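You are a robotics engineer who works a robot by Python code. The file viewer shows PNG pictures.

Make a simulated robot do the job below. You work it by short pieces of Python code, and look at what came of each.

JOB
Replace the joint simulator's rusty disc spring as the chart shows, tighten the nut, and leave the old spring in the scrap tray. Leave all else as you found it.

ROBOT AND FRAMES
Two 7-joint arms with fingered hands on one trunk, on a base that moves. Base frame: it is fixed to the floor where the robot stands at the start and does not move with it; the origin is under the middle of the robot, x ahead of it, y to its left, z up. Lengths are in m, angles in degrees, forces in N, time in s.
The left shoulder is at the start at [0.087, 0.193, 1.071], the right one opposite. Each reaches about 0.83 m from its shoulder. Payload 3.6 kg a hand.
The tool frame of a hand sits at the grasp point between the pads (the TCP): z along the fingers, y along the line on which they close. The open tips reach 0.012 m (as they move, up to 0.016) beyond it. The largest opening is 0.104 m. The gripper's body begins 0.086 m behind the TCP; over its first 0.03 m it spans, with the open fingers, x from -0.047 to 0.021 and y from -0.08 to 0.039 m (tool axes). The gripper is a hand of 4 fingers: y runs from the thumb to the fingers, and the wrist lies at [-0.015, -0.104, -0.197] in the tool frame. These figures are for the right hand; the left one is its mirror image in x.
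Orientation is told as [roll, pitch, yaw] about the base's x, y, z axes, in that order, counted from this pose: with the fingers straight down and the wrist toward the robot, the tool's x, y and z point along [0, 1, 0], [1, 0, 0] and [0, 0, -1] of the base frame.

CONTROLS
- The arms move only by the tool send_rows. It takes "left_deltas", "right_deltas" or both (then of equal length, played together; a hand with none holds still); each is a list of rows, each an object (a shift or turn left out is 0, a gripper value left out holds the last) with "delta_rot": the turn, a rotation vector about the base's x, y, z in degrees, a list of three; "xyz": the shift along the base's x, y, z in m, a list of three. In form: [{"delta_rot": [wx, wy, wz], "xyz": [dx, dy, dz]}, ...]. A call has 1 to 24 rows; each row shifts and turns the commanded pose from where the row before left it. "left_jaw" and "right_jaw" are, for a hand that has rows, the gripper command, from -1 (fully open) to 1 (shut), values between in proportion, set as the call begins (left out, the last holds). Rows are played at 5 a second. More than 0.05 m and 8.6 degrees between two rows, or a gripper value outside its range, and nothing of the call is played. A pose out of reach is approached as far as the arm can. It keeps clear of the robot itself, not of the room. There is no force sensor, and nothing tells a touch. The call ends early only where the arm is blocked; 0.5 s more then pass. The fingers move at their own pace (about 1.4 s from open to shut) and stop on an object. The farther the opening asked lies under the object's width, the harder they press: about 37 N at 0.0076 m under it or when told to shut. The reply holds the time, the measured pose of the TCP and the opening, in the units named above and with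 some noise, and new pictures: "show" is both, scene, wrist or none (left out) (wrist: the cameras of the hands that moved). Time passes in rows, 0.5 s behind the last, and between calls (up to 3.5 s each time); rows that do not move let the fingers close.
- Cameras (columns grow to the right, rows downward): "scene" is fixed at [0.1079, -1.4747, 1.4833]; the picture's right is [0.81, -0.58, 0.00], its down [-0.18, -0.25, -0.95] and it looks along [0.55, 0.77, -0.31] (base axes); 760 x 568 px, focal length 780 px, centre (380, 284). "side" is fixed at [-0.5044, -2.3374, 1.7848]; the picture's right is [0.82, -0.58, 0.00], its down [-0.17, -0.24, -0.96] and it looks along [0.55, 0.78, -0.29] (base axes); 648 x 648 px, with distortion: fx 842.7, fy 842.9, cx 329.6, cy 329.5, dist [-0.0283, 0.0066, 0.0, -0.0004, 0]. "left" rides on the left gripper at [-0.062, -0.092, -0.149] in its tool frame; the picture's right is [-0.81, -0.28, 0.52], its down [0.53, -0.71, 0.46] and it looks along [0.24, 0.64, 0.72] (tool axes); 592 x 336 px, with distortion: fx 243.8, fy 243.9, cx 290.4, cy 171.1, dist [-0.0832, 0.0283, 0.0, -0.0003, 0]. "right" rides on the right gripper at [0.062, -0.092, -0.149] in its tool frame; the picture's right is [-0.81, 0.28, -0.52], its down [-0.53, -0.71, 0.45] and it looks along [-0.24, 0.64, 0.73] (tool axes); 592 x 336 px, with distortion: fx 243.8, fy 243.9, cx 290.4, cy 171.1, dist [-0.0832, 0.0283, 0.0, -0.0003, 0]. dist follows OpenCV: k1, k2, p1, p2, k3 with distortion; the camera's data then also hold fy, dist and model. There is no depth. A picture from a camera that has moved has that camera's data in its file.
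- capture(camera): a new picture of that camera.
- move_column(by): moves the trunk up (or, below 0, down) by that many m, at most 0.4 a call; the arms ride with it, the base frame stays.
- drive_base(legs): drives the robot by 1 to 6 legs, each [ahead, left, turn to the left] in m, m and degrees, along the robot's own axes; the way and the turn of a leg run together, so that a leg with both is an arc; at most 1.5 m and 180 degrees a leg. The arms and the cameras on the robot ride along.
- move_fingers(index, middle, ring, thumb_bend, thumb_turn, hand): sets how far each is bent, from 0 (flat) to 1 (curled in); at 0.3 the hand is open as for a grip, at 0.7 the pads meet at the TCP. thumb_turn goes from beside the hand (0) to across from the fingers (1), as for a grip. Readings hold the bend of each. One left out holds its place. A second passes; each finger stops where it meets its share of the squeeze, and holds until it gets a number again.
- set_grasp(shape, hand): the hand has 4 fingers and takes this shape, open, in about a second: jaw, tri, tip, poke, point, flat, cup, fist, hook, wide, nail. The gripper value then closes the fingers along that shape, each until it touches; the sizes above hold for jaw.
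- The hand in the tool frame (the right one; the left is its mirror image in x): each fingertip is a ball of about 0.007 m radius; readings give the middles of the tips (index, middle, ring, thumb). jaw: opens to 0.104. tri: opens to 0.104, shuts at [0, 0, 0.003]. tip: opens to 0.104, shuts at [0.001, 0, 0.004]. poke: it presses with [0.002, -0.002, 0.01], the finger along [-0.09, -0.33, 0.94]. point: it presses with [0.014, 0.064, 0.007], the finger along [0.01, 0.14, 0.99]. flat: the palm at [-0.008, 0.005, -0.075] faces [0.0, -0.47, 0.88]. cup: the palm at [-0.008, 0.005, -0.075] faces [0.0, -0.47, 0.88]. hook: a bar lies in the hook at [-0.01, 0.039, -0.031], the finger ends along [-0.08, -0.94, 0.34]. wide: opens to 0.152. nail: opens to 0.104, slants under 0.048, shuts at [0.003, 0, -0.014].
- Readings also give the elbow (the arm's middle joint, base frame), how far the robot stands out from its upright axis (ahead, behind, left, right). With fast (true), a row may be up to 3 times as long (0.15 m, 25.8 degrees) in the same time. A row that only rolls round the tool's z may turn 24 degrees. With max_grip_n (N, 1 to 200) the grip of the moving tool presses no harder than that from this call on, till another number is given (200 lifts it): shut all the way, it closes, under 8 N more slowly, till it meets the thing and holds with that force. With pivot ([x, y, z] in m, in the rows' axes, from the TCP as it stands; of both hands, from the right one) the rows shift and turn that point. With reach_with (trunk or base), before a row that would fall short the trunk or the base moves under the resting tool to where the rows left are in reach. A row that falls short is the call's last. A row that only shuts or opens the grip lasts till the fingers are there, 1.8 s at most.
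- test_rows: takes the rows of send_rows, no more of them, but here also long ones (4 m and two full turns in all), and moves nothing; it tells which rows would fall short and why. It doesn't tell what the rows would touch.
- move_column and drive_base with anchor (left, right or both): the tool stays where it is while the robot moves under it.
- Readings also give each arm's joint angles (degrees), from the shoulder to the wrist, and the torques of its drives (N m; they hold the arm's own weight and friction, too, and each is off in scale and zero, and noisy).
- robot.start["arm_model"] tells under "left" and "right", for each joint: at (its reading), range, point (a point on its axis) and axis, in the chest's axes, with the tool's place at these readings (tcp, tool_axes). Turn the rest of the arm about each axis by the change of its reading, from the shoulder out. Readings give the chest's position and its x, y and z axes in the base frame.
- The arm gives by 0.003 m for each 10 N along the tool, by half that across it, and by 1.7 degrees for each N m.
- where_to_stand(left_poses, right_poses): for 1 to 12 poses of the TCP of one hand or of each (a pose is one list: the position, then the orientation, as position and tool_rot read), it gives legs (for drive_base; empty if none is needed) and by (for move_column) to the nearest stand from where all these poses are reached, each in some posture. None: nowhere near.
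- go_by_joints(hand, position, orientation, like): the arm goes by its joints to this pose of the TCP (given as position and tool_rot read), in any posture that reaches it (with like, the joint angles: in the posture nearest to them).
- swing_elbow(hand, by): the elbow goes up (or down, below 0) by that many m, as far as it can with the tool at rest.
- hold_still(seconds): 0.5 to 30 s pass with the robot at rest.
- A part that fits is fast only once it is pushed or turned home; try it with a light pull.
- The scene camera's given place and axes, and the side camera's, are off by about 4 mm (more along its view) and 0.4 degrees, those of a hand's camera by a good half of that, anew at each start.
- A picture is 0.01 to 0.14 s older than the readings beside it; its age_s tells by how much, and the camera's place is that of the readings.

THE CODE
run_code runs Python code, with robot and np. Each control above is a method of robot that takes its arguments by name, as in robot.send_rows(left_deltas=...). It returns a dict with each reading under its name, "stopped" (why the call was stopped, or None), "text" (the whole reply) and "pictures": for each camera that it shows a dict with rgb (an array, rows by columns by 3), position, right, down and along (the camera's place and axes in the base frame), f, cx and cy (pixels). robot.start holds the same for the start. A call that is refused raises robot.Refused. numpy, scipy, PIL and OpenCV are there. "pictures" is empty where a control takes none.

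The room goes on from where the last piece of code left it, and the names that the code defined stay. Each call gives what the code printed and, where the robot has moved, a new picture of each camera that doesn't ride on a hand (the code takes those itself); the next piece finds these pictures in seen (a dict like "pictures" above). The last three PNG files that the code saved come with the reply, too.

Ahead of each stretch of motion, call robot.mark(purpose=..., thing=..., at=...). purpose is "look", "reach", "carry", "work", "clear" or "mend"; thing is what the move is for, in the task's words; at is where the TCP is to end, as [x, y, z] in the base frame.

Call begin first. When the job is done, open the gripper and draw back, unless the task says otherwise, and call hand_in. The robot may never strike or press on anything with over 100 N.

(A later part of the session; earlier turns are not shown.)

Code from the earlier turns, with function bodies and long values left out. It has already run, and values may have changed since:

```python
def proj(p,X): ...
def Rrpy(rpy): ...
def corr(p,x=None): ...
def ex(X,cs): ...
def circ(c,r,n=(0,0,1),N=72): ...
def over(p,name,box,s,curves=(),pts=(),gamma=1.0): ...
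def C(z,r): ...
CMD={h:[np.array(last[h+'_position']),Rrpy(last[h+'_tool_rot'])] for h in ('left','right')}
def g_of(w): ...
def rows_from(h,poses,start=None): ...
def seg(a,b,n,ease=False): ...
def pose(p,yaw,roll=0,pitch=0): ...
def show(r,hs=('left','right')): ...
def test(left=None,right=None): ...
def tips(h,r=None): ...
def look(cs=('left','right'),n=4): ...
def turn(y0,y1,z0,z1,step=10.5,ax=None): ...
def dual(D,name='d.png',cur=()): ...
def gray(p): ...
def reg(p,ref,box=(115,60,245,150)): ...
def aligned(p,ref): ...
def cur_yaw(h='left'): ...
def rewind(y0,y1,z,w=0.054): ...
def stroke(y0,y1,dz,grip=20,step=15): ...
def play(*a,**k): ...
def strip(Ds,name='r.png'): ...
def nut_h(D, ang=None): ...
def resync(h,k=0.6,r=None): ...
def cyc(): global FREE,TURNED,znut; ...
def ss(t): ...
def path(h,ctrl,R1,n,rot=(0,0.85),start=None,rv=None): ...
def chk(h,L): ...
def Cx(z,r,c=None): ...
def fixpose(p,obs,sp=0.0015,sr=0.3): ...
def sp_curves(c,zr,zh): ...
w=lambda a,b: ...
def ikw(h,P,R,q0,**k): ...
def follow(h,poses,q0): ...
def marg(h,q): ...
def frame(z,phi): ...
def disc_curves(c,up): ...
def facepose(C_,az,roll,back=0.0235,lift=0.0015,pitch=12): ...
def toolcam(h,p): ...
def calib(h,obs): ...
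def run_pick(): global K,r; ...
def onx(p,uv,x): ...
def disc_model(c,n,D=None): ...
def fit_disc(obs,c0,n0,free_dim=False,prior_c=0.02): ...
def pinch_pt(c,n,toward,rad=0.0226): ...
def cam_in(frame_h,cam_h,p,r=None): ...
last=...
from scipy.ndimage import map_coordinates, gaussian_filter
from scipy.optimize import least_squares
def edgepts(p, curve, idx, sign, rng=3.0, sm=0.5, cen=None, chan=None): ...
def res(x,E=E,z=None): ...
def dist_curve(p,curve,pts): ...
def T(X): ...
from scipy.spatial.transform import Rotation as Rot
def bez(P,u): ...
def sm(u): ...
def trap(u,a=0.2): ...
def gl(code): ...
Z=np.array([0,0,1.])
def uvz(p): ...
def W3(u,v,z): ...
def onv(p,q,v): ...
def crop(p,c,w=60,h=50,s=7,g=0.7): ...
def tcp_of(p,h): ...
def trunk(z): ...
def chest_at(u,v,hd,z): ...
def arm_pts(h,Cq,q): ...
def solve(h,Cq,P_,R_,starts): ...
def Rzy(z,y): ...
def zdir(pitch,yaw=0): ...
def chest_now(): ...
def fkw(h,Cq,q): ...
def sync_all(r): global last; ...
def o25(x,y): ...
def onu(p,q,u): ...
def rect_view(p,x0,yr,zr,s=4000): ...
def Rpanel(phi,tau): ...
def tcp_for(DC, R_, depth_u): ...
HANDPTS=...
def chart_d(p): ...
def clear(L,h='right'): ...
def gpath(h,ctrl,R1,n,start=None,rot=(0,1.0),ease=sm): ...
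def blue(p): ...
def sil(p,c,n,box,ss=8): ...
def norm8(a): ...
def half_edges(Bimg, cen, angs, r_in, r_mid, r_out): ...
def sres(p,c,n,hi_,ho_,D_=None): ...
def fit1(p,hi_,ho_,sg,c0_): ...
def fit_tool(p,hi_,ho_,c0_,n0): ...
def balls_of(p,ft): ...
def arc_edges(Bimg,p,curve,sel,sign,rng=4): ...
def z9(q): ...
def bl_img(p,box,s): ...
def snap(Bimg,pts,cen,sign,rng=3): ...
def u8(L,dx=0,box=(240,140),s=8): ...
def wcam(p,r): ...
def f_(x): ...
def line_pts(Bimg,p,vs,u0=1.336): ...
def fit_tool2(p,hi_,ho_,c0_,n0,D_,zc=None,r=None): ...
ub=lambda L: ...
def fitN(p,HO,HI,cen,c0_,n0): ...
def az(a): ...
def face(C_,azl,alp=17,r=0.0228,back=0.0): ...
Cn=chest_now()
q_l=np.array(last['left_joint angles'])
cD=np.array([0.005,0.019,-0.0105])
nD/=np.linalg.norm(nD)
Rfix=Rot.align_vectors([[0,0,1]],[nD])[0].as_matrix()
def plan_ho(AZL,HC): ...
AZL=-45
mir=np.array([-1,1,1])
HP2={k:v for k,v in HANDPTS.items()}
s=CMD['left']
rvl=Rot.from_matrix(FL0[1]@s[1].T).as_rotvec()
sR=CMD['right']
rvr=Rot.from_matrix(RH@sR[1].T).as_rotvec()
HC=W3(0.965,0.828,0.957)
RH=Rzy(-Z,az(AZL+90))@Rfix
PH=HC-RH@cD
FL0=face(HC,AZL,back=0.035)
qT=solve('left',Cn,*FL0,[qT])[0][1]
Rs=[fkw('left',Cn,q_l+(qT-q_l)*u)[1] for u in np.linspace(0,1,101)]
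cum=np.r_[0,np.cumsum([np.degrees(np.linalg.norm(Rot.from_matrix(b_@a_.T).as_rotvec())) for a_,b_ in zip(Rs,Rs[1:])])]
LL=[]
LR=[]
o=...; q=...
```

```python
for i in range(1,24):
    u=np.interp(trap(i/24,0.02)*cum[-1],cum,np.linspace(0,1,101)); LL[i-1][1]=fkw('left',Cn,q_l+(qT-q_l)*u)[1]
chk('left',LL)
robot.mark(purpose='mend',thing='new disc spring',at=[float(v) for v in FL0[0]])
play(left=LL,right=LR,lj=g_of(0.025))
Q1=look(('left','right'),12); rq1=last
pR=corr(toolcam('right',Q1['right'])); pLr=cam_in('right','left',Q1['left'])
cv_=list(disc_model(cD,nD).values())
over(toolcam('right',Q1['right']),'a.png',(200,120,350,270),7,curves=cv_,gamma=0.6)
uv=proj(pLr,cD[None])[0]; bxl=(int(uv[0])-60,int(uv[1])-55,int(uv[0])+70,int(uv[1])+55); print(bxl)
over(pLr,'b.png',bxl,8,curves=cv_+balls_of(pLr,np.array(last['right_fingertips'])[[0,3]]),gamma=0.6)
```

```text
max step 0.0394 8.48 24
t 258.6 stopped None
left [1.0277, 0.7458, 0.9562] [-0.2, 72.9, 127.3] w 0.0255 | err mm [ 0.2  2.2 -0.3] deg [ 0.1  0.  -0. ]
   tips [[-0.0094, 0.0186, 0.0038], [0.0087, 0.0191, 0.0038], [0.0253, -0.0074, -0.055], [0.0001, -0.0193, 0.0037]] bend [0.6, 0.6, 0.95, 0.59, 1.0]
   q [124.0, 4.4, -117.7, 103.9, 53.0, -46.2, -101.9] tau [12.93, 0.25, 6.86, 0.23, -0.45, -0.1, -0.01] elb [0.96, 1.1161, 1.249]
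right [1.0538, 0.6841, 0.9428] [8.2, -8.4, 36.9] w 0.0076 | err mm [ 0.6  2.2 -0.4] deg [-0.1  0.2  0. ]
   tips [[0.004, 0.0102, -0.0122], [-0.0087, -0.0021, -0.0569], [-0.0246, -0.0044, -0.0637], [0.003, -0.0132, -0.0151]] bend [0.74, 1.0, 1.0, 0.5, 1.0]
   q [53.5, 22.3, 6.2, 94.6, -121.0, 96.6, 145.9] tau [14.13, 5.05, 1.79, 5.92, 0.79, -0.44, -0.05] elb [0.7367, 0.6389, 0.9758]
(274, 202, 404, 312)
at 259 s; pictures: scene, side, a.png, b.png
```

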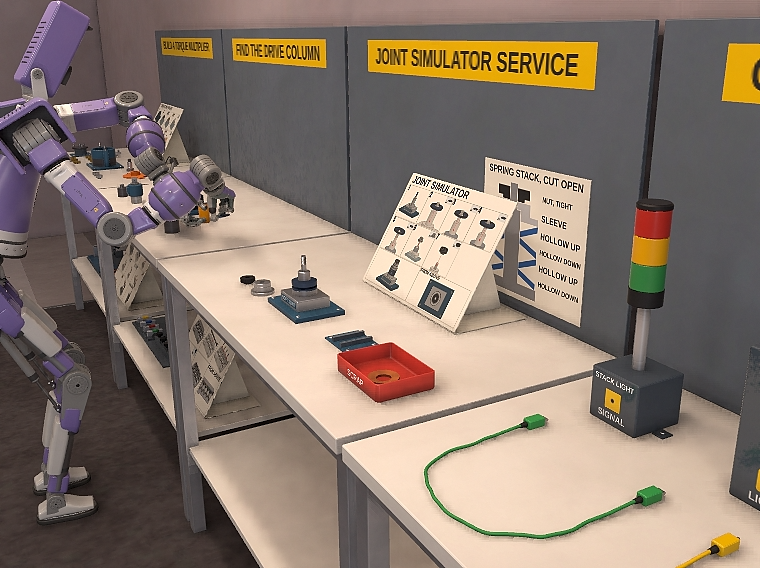

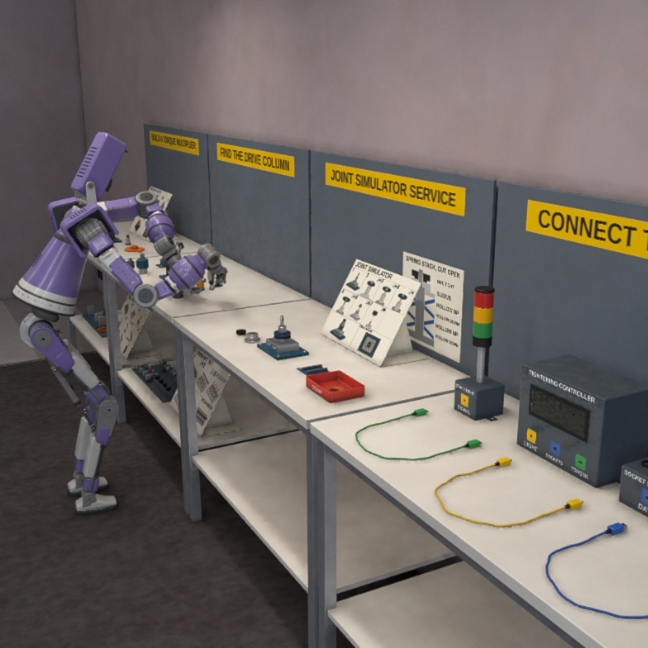

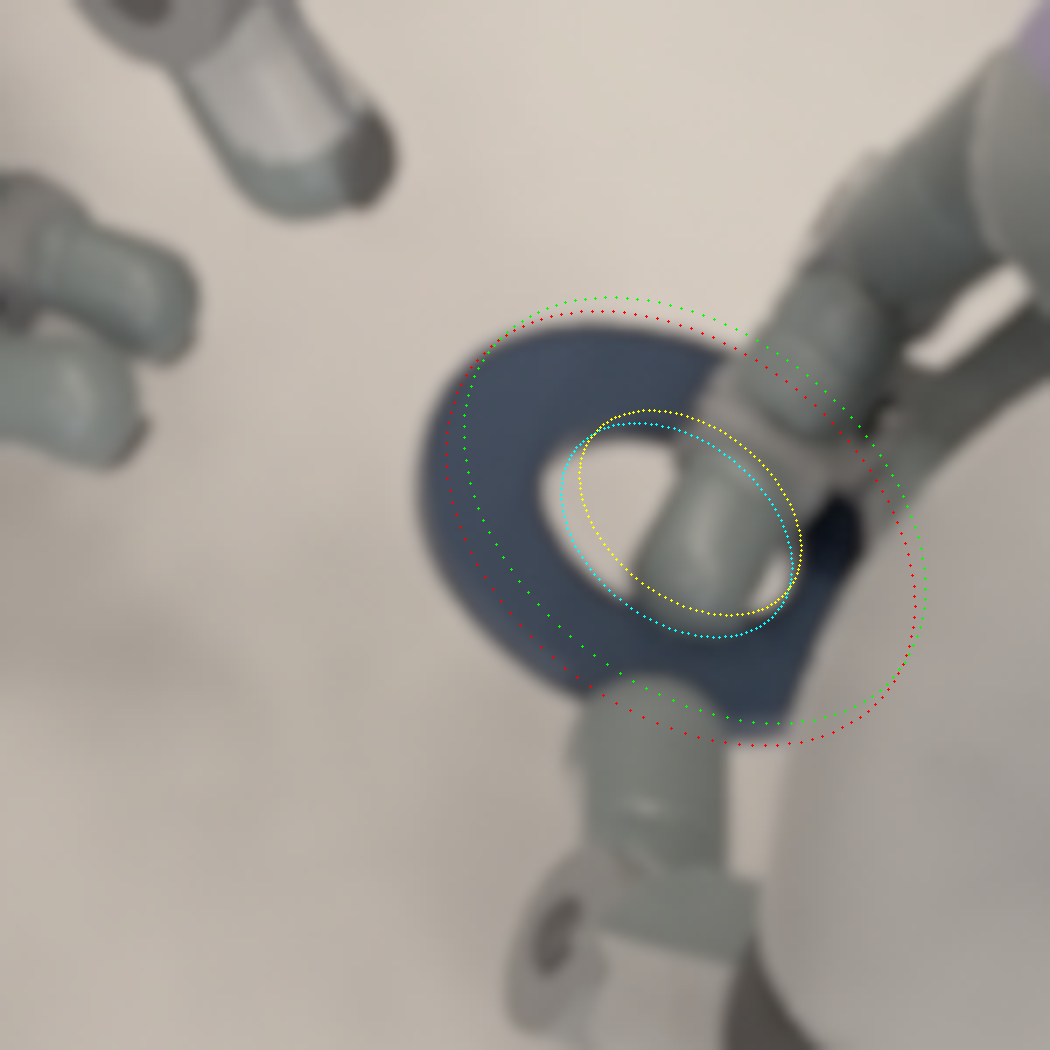

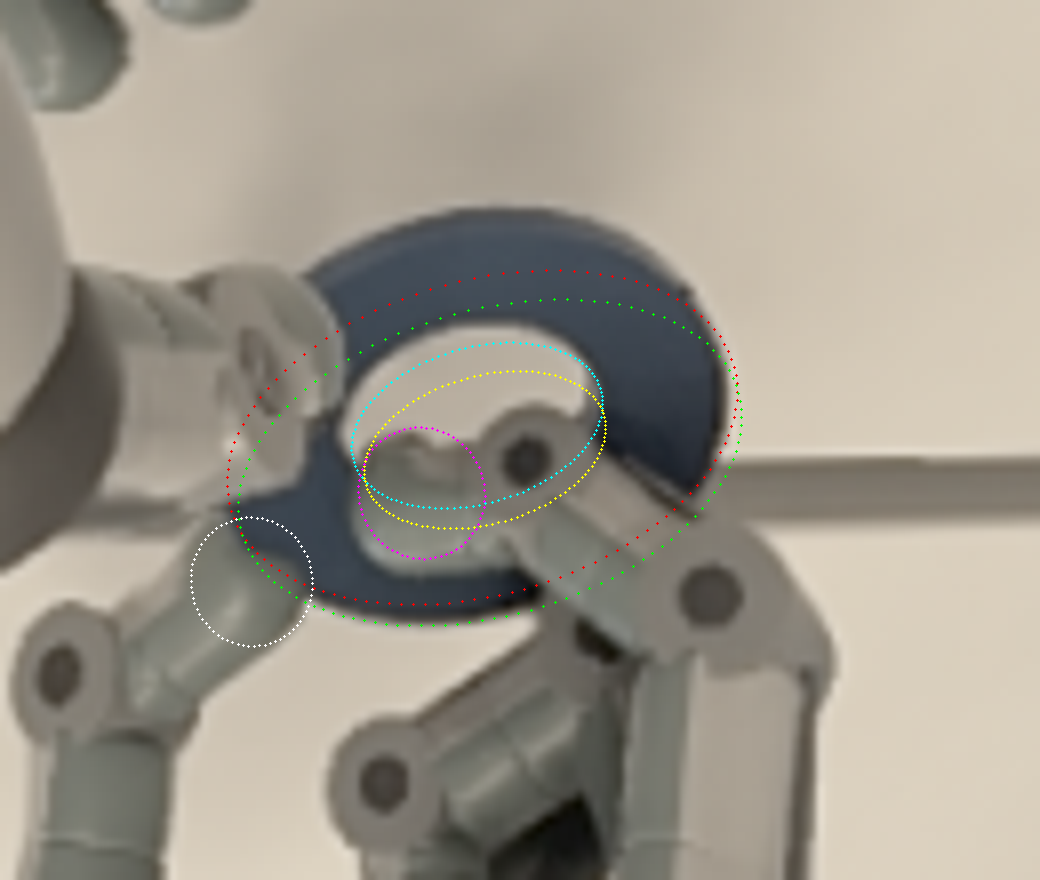

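```python
def gimg(p): return gaussian_filter(p['rgb'].astype(float).mean(2),0.5)
def obs_of(p,HO,HI,box,s,cen):
    g=gimg(p); f=lambda L:u8(L,0,box,s); c=f([cen])[0]
    return snap(g,f(HI),c,-1,2),snap(g,f(HO),c,+1,2)
hiL,hoL=obs_of(Q1['left'],[(315,266),(350,245),(420,215),(500,204),(570,213),(640,245),(690,290),(720,350),(726,410),(714,465),(335,602),(380,618),(430,622),(490,615),(525,603)],[(347,405),(365,372),(410,340),(470,322),(530,325),(575,350),(590,385)],(274,202),8,(475,420))
hiR,hoR=obs_of(Q1['right'],[(715,347),(670,333),(600,323),(530,330),(470,362),(435,410),(417,480),(428,545),(460,605),(510,660),(560,690),(740,736),(770,735)],[(660,441),(620,432),(575,440),(543,475),(545,520),(575,570),(610,596),(775,608),(792,580)],(200,120),7,(660,530))
pL=corr(toolcam('left',Q1['left'])); pRl=cam_in('left','right',Q1['right'])
PlW=np.array(rq1['left_position']); RlW=Rrpy(rq1['left_tool_rot'])
def shifted(p,d): o=dict(p); o['position']=np.array(p['position'])+d; return o
def fit2(pL,hiL,hoL,pR2,hiR,hoR,c0_,n0):
    e1=np.cross(n0,[1,0,0]); e1/=np.linalg.norm(e1); e2=np.cross(n0,e1)
    def nn(x): n=n0+x[3]*e1+x[4]*e2; return n/np.linalg.norm(n)
    def f_(x):
        a,b=sres(pL,x[:3],nn(x),hiL,hoL); c,d=sres(shifted(pR2,x[7:10]),x[:3],nn(x),hiR,hoR)
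        return np.r_[a-x[5],b+x[5],c-x[6],d+x[6],x[7:10]/0.0015*0.4,x[5:7]*0.5]
    s=least_squares(f_,list(c0_)+[0]*7,x_scale=[1e-3]*3+[.02,.02,.3,.3]+[1e-3]*3,loss='soft_l1',f_scale=0.4); return s.x[:3],nn(s.x),s
cq,nq,s_=fit2(pL,hiL,hoL,pRl,hiR,hoR,RlW.T@(HC-PlW),RlW.T@(-Z))
print(np.round(cq,4),np.round(nq,3),np.round(s_.x[5:],4),np.std(s_.fun)); print('world',uvz(PlW+RlW@cq),uvz(RlW@nq))
cv_=list(disc_model(cq,nq).values())
over(toolcam('left',Q1['left']),'b.png',(250,170,404,312),7,curves=cv_+balls_of(pL,np.array(last['left_fingertips'])[[0,1,3]]),gamma=0.6)
over(shifted(pRl,s_.x[7:10]),'a.png',(200,120,350,270),7,curves=cv_+balls_of(pRl,np.array(last['left_fingertips'])[[0,1,3]]),gamma=0.6)
```

```text
[-0.0009 -0.0158  0.055 ] [0.053 0.901 0.432] [ 0.0548 -0.4171 -0.0051  0.0038 -0.0008] 0.3475415064158742
world [0.96267381 0.83368445 0.95513789] [ 0.06771268 -0.14112464 -0.98767344]
at 259 s; pictures: b.png, a.png
```

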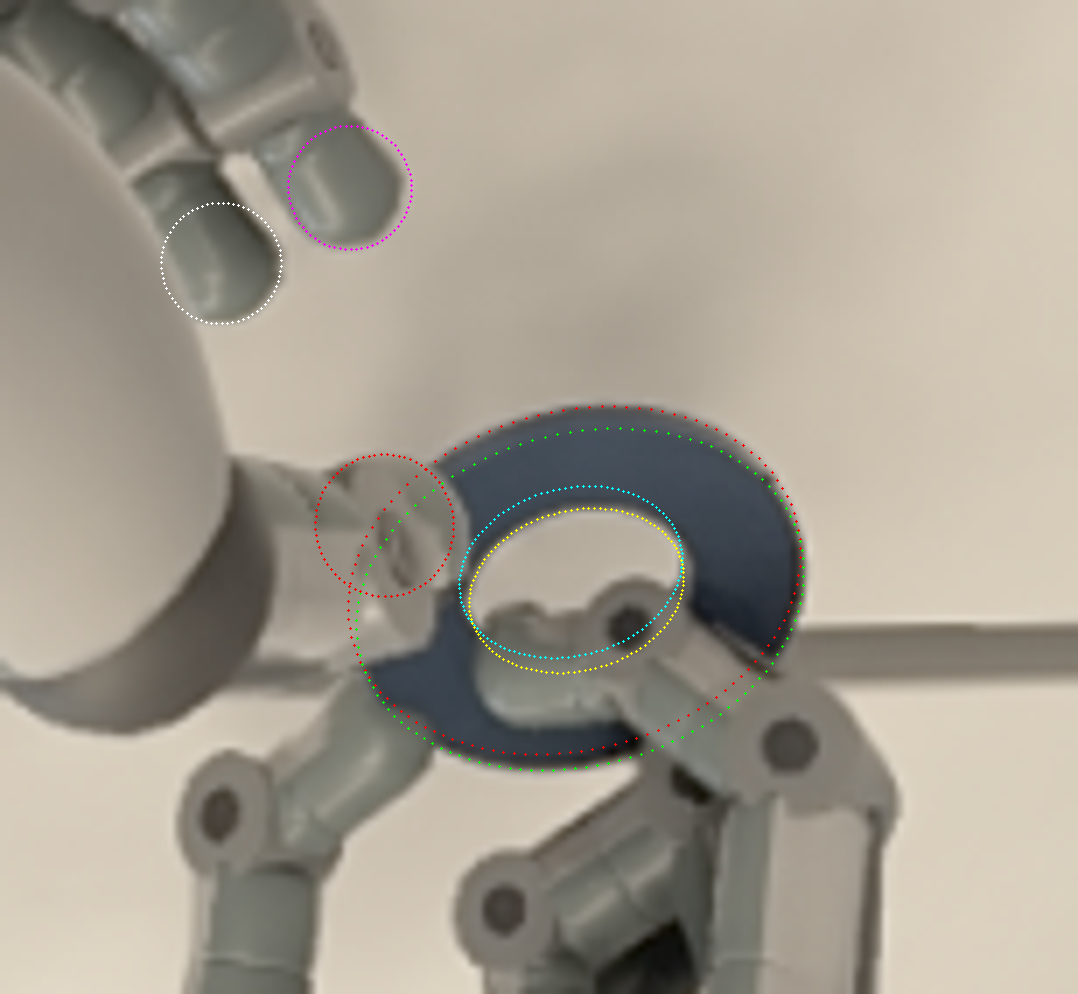

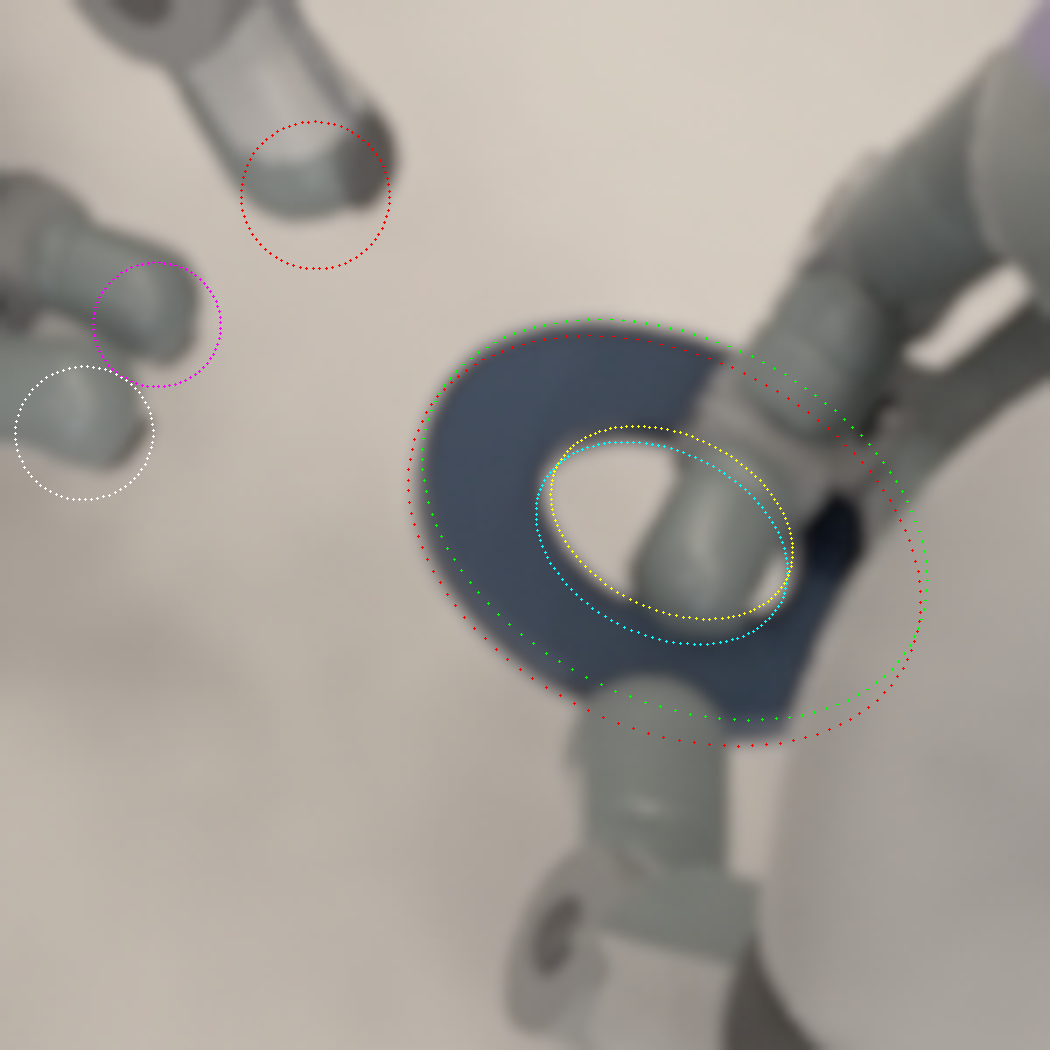

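```python
ftL=np.array(rq1['left_fingertips']); ftRl=(np.array(rq1['right_fingertips'])@Rrpy(rq1['right_tool_rot']).T+np.array(rq1['right_position'])-PlW)@RlW
obsR=u8([(147,312),(80,412),(305,162)],0,(200,120),7); obsL=u8([(545,672),(378,735)],0,(250,170),7)
print(proj(pRl,ftL[[0,1,3]])-obsR, proj(pL,ftRl[[0,3]])-obsL)
def fit3(c0_,n0):
    e1=np.cross(n0,[1,0,0]); e1/=np.linalg.norm(e1); e2=np.cross(n0,e1)
    def nn(x): n=n0+x[3]*e1+x[4]*e2; return n/np.linalg.norm(n)
    def f_(x):
        D_=dict(R=x[10],r=x[11],h=x[12],t=0.0033); pr_=shifted(pRl,x[7:10])
        a,b=sres(pL,x[:3],nn(x),hiL,hoL,D_); c,d=sres(pr_,x[:3],nn(x),hiR,hoR,D_)
        return np.r_[a-x[5],b+x[5],c-x[6],d+x[6],x[7:10]/0.0015*0.4,x[5:7]*0.3,0.5*(proj(pr_,ftL[[0,1,3]])-obsR).ravel(),0.4*(proj(pL,ftRl[[0,3]]+x[7:10])-obsL).ravel(),(x[10]-0.0287)/0.002,(x[11]-0.0142)/0.002,(x[12]-0.003)/0.002]
    s=least_squares(f_,list(c0_)+[0]*7+[0.0287,0.0142,0.003],x_scale=[1e-3]*3+[.02,.02,.3,.3]+[1e-3]*6); return s.x[:3],nn(s.x),s
cq,nq,s_=fit3(cq,nq); D3_=dict(R=s_.x[10],r=s_.x[11],h=s_.x[12],t=0.0033)
print(np.round(cq,4),np.round(nq,3),np.round(s_.x[5:],4),np.std(s_.fun)); print('world',uvz(PlW+RlW@cq),uvz(RlW@nq))
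cv_=list(disc_model(cq,nq,D3_).values())
over(toolcam('left',Q1['left']),'b.png',(250,170,404,312),7,curves=cv_+balls_of(pL,ftRl[[0,3]]+s_.x[7:10]),gamma=0.6)
over(shifted(pRl,s_.x[7:10]),'a.png',(200,120,350,270),7,curves=cv_+balls_of(pRl,ftL[[0,1,3]]),gamma=0.6)
```

```text
[[ 0.86005301 -0.47763547]
 [ 0.33912046  0.08594617]
 [ 0.02317852  2.73962821]] [[-1.2223506  -2.47660048]
 [ 1.39548202 -0.39656493]]
[ 0.0002 -0.0144  0.0589] [0.053 0.908 0.415] [0.9407 0.6965 0.0007 0.0007 0.0004 0.0286 0.0155 0.0029] 0.34249510281961965
world [0.96421677 0.83057102 0.95267203] [ 0.05467769 -0.12829727 -0.99022733]
at 259 s; pictures: b.png, a.png
```

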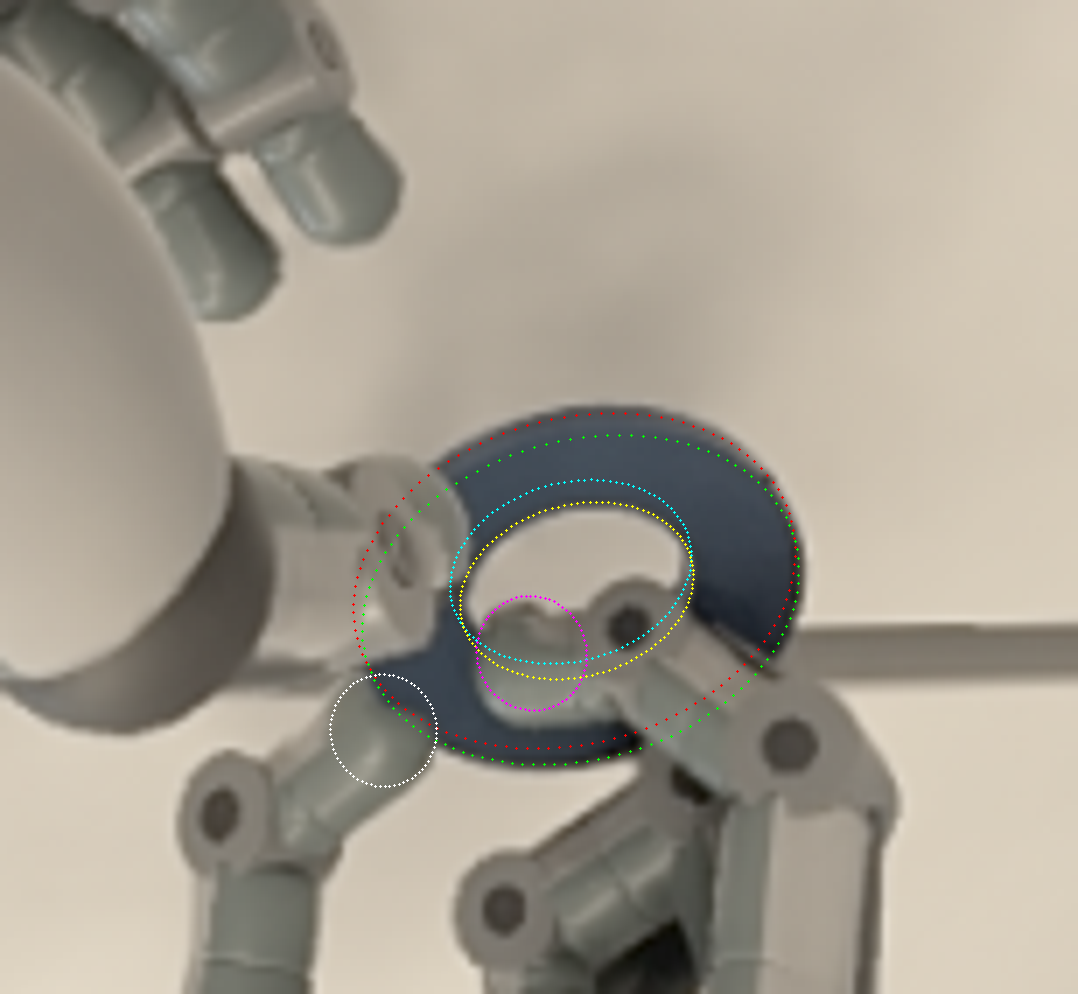

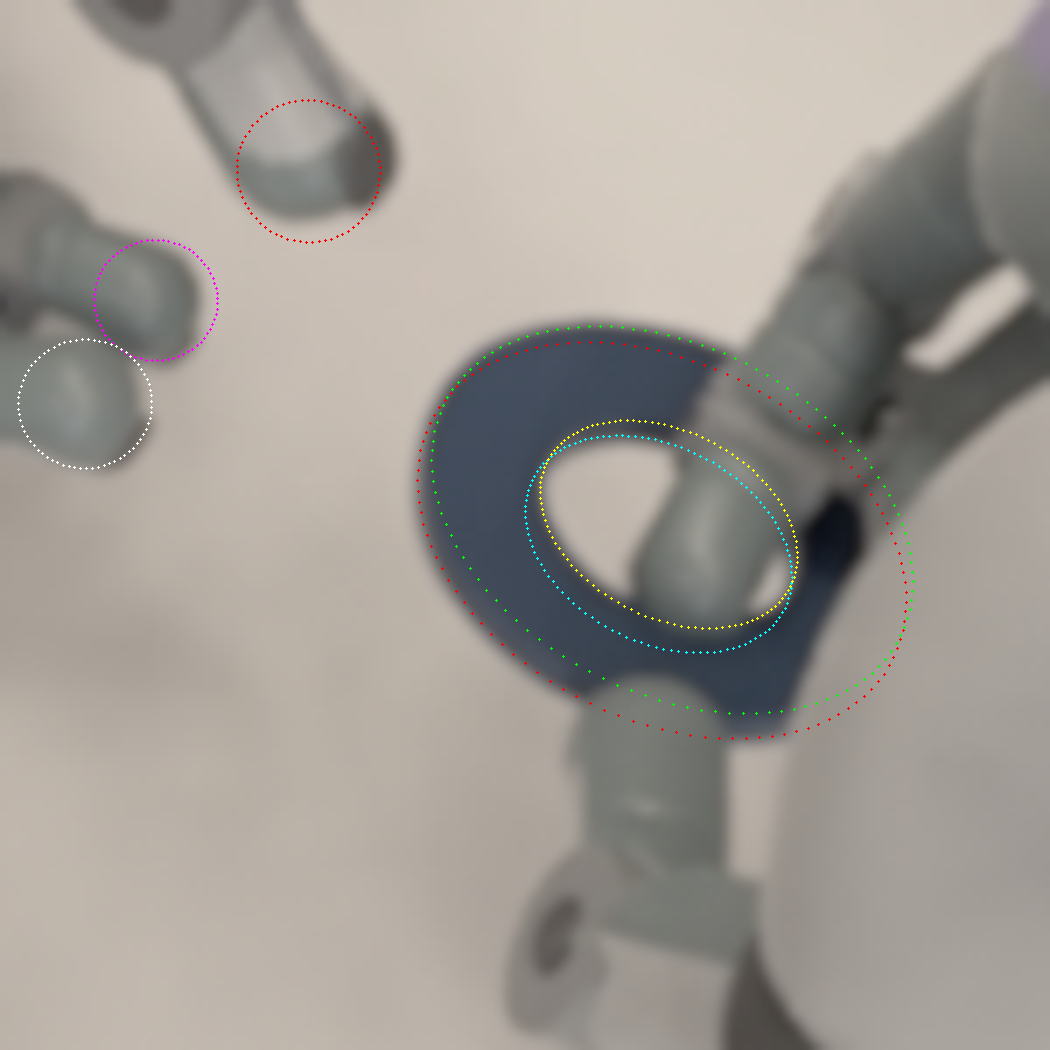

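```python
CW=PlW+RlW@cq
FL=face(CW-0.0018*Z,AZL,16)
tg=CMD['left'][0]+(FL[0]-PlW); print(uvz(tg-CMD['left'][0]))
robot.mark(purpose='mend',thing='new disc spring',at=[float(v) for v in FL[0]])
play(left=seg(CMD['left'],[tg,FL[1]],5,True),lj=g_of(0.02))
Q2=look(('left','right'),10); rq2=last
Pl2=np.array(last['left_position']); Rl2=Rrpy(last['left_tool_rot'])
c2=Rl2.T@(CW-Pl2); n2=Rl2.T@RlW@nq; print(np.round(c2,4),np.round(n2,3))
cv_=list(disc_model(c2,n2,D3_).values()); ftL=np.array(last['left_fingertips'])
pRl2=shifted(cam_in('left','right',Q2['right']),s_.x[7:10])
over(toolcam('left',Q2['left']),'b.png',(250,160,390,290),7,curves=cv_+balls_of(pL,ftL[[0,1,3]]),gamma=0.6)
over(pRl2,'a.png',(220,120,350,250),7,curves=cv_+balls_of(pRl2,ftL[[0,1,3]]),gamma=0.6)
```

```text
[ 0.02410433 -0.02443934 -0.00592358]
t 260.1 stopped None
left [1.0481, 0.7178, 0.9521] [0.6, 73.9, 128.0] w 0.02 | err mm [-0.1  1.6  1.6] deg [-0.   0.2 -0.1]
   tips [[-0.009, 0.0173, 0.0033], [0.0084, 0.0165, 0.0043], [0.0253, -0.0074, -0.055], [0.0006, -0.0179, 0.0031]] bend [0.62, 0.63, 0.95, 0.63, 1.0]
   q [122.2, 0.4, -117.6, 95.3, 55.3, -43.3, -105.7] tau [13.11, 0.9, 6.84, -0.08, -0.5, 0.02, -0.02] elb [0.957, 1.0954, 1.241]
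[-0.0007 -0.0077  0.0248] [0.049 0.916 0.399]
at 260 s; pictures: scene, side, b.png, a.png
```

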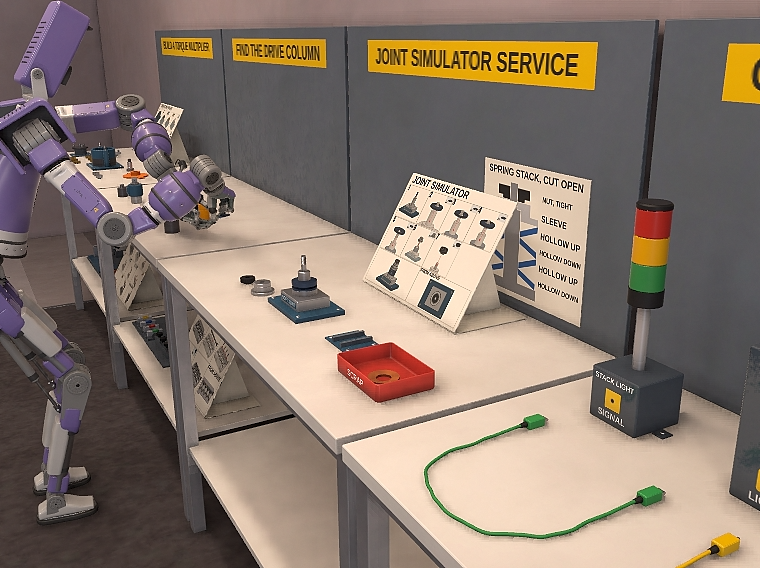

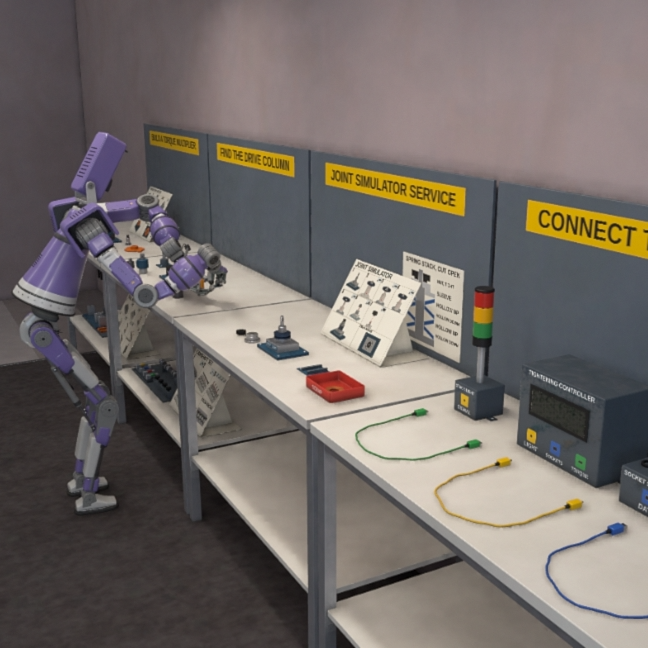

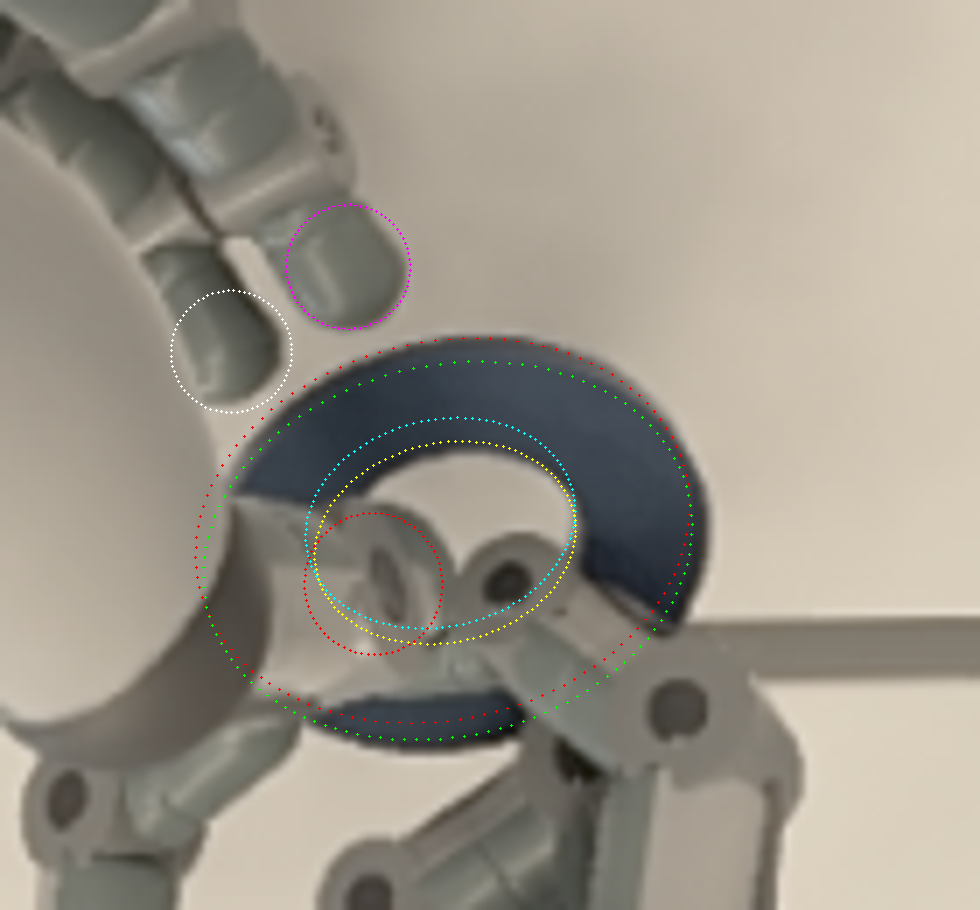

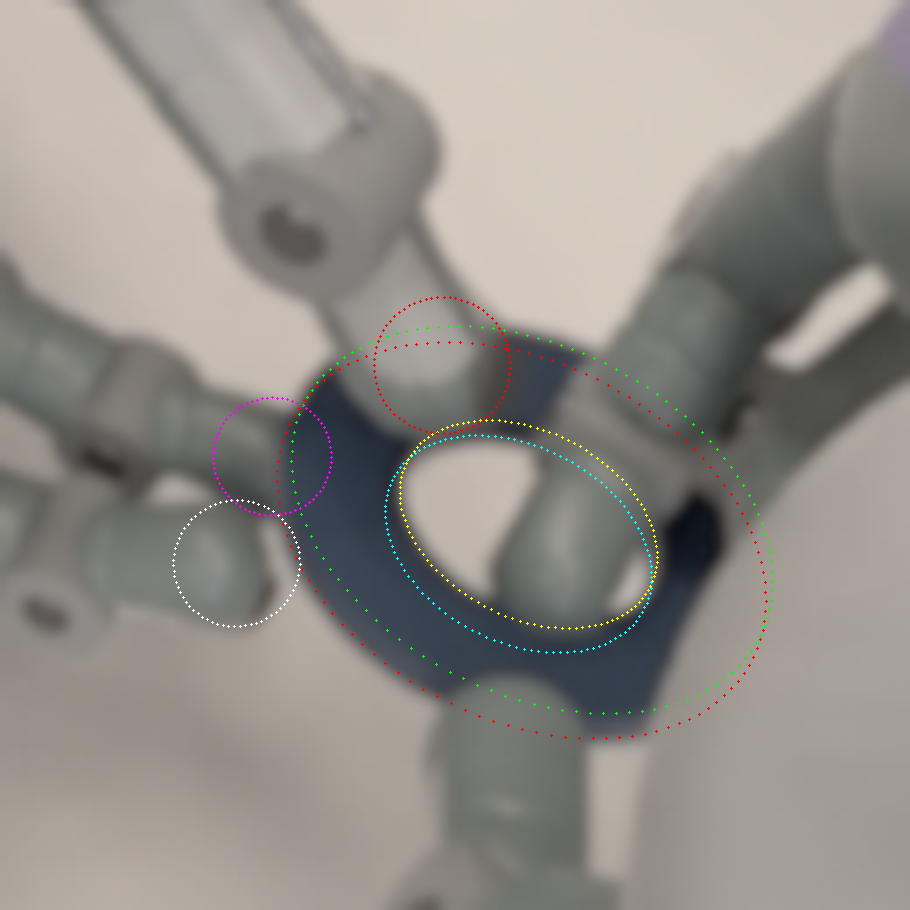

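```python
tg=CMD['left'][0]+0.003*az(AZL)-0.0005*Z
play(left=[[tg,FL[1]],[tg,FL[1]],[tg,FL[1]]],lj=1,max_grip_n=16)
print(last['right_width'],last['right_fingertips'])
Q3=look(('left','right'),10); rq3=last
Pl2=np.array(last['left_position']); Rl2=Rrpy(last['left_tool_rot'])
c2=Rl2.T@(CW-Pl2); n2=Rl2.T@RlW@nq; print(np.round(c2,4),np.round(n2,3))
cv_=list(disc_model(c2,n2,D3_).values()); ftL=np.array(last['left_fingertips'])
pRl2=shifted(cam_in('left','right',Q3['right']),s_.x[7:10])
over(toolcam('left',Q3['left']),'b.png',(250,160,390,290),7,curves=cv_+balls_of(pL,ftL[[0,1,3]]),gamma=0.6)
over(pRl2,'a.png',(220,120,350,250),7,curves=cv_+balls_of(pRl2,ftL[[0,1,3]]),gamma=0.6)
```

```text
t 261.2 stopped None
left [1.0489, 0.7152, 0.9503] [0.6, 73.9, 128.0] w 0.0012 | err mm [-1.2  1.4  0.3] deg [-0.   0.2 -0.1]
   tips [[-0.0088, 0.0074, 0.0031], [0.0084, 0.0071, 0.0041], [0.0253, -0.0074, -0.055], [0.0, -0.011, 0.0038]] bend [0.69, 0.7, 0.95, 0.69, 1.0]
   q [121.9, -0.1, -117.7, 94.4, 55.4, -43.1, -106.1] tau [13.3, 0.5, 6.9, -0.24, -0.4, 0.13, -0.08] elb [0.9568, 1.0889, 1.2345]
0.0076 [[0.004, 0.0102, -0.0122], [-0.0087, -0.0021, -0.0569], [-0.0246, -0.0044, -0.0637], [0.003, -0.0132, -0.0151]]
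[-0.0016 -0.0088  0.0218] [0.049 0.916 0.399]
at 261 s; pictures: scene, side, b.png, a.png
```

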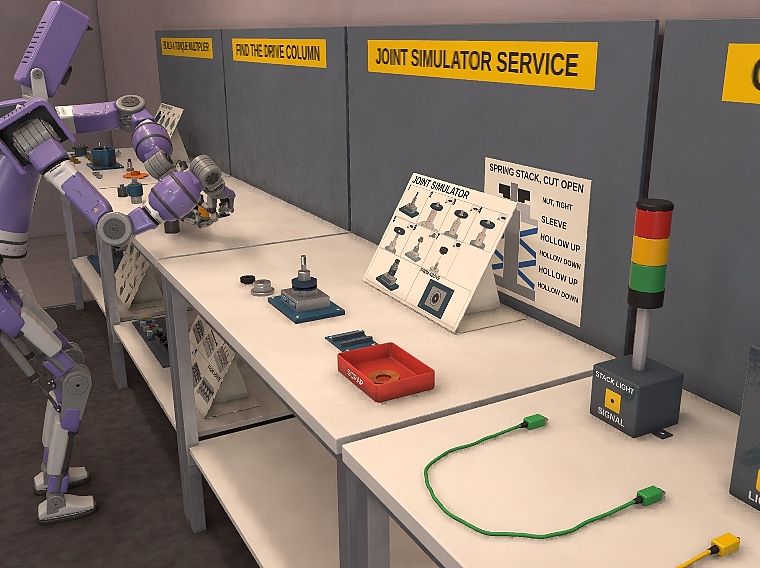

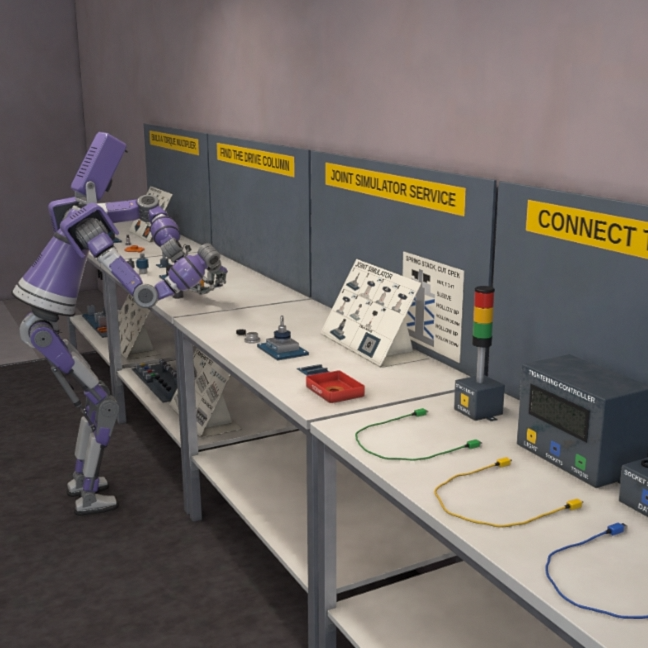

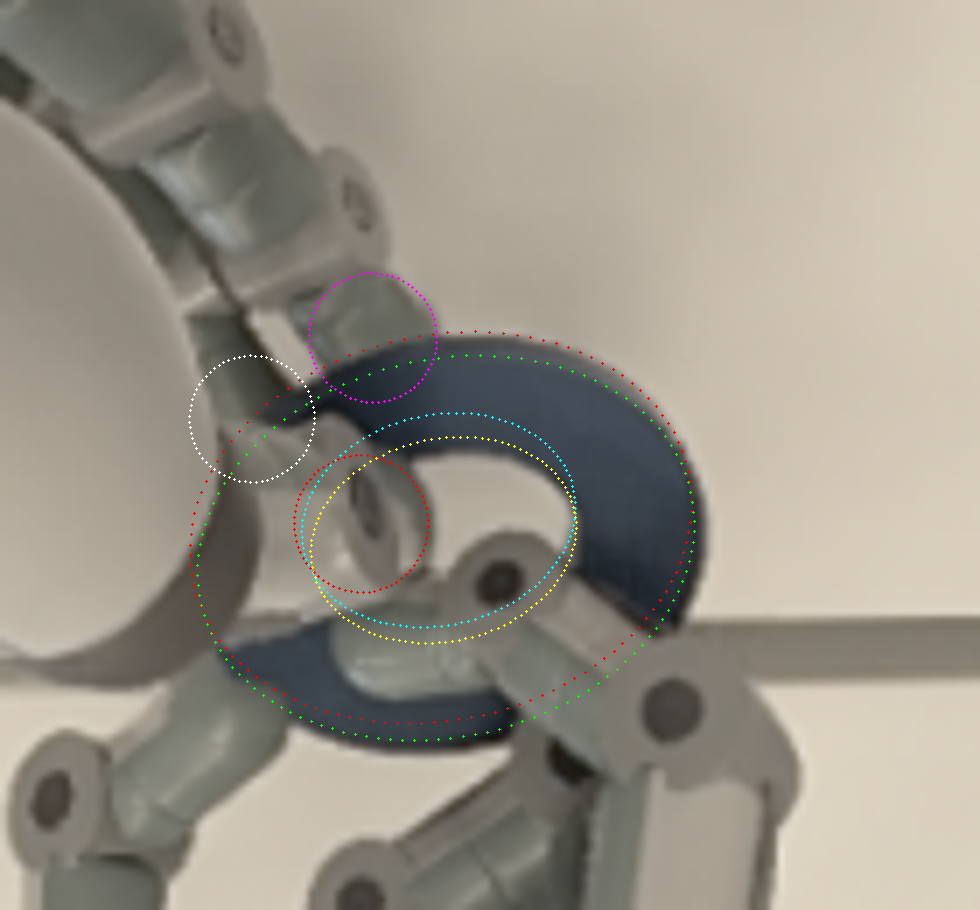

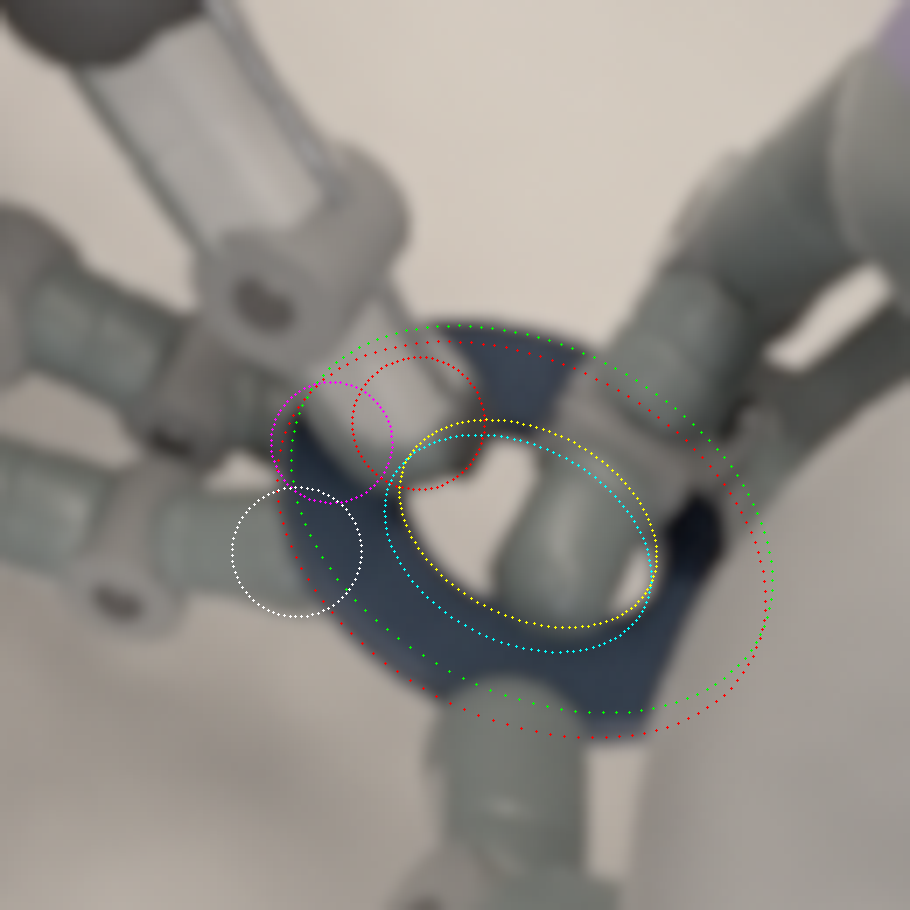

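```python
sR=[CMD['right'][0].copy(),CMD['right'][1].copy()]
up=-sR[1][:,2]
LR=[sR]+[[sR[0]+up*d_,sR[1]] for d_ in (0.004,0.012,0.024,0.036,0.042)]
robot.mark(purpose='clear',thing='new disc spring',at=[float(v) for v in LR[-1][0]])
play(right=[sR],rj=g_of(0.021))
play(right=LR[1:])
print(last['left_width'],last['left_fingertips'])
Q4=look(('left','right'),12); rq4=last
ftL=np.array(last['left_fingertips'])
pRl2=shifted(cam_in('left','right',Q4['right']),s_.x[7:10])
over(toolcam('left',Q4['left']),'b.png',(250,160,390,290),7,curves=cv_,gamma=0.6)
over(pRl2,'a.png',(190,150,320,280),7,curves=cv_+balls_of(pRl2,ftL[[0,1,3]]),gamma=0.6)
```

```text
t 262.7 stopped None
right [1.0548, 0.6832, 0.9424] [8.2, -8.4, 36.9] w 0.021 | err mm [ 1.6  1.3 -0.8] deg [-0.1  0.2  0. ]
   tips [[0.0021, 0.0177, -0.0125], [-0.0086, -0.0039, -0.0481], [-0.0249, -0.0068, -0.0559], [0.0022, -0.0188, -0.0148]] bend [0.72, 0.93, 0.95, 0.5, 1.0]
   q [53.5, 22.2, 6.1, 94.5, -121.1, 96.5, 145.9] tau [13.18, 5.33, 1.51, 5.28, 0.67, -0.44, -0.05] elb [0.7345, 0.6421, 0.9725]
t 264.1 stopped None
right [1.0541, 0.6744, 0.9856] [8.2, -8.4, 36.9] w 0.021 | err mm [2.3 1.  1.3] deg [-0.1  0.2  0. ]
   tips [[0.0021, 0.0177, -0.0125], [-0.0096, -0.0039, -0.0471], [-0.0249, -0.0068, -0.0559], [0.0022, -0.0188, -0.0148]] bend [0.72, 0.93, 0.95, 0.5, 1.0]
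   q [58.2, 24.2, 6.4, 95.4, -118.8, 100.9, 149.7] tau [13.93, 5.66, 1.55, 5.4, 0.63, -0.38, -0.02] elb [0.7478, 0.6292, 0.9908]
0.0001 [[-0.0096, 0.0062, 0.004], [0.0089, 0.0074, 0.0023], [0.0255, -0.0051, -0.0652], [-0.0001, -0.0061, 0.0025]]
at 264 s; pictures: scene, side, b.png, a.png
```

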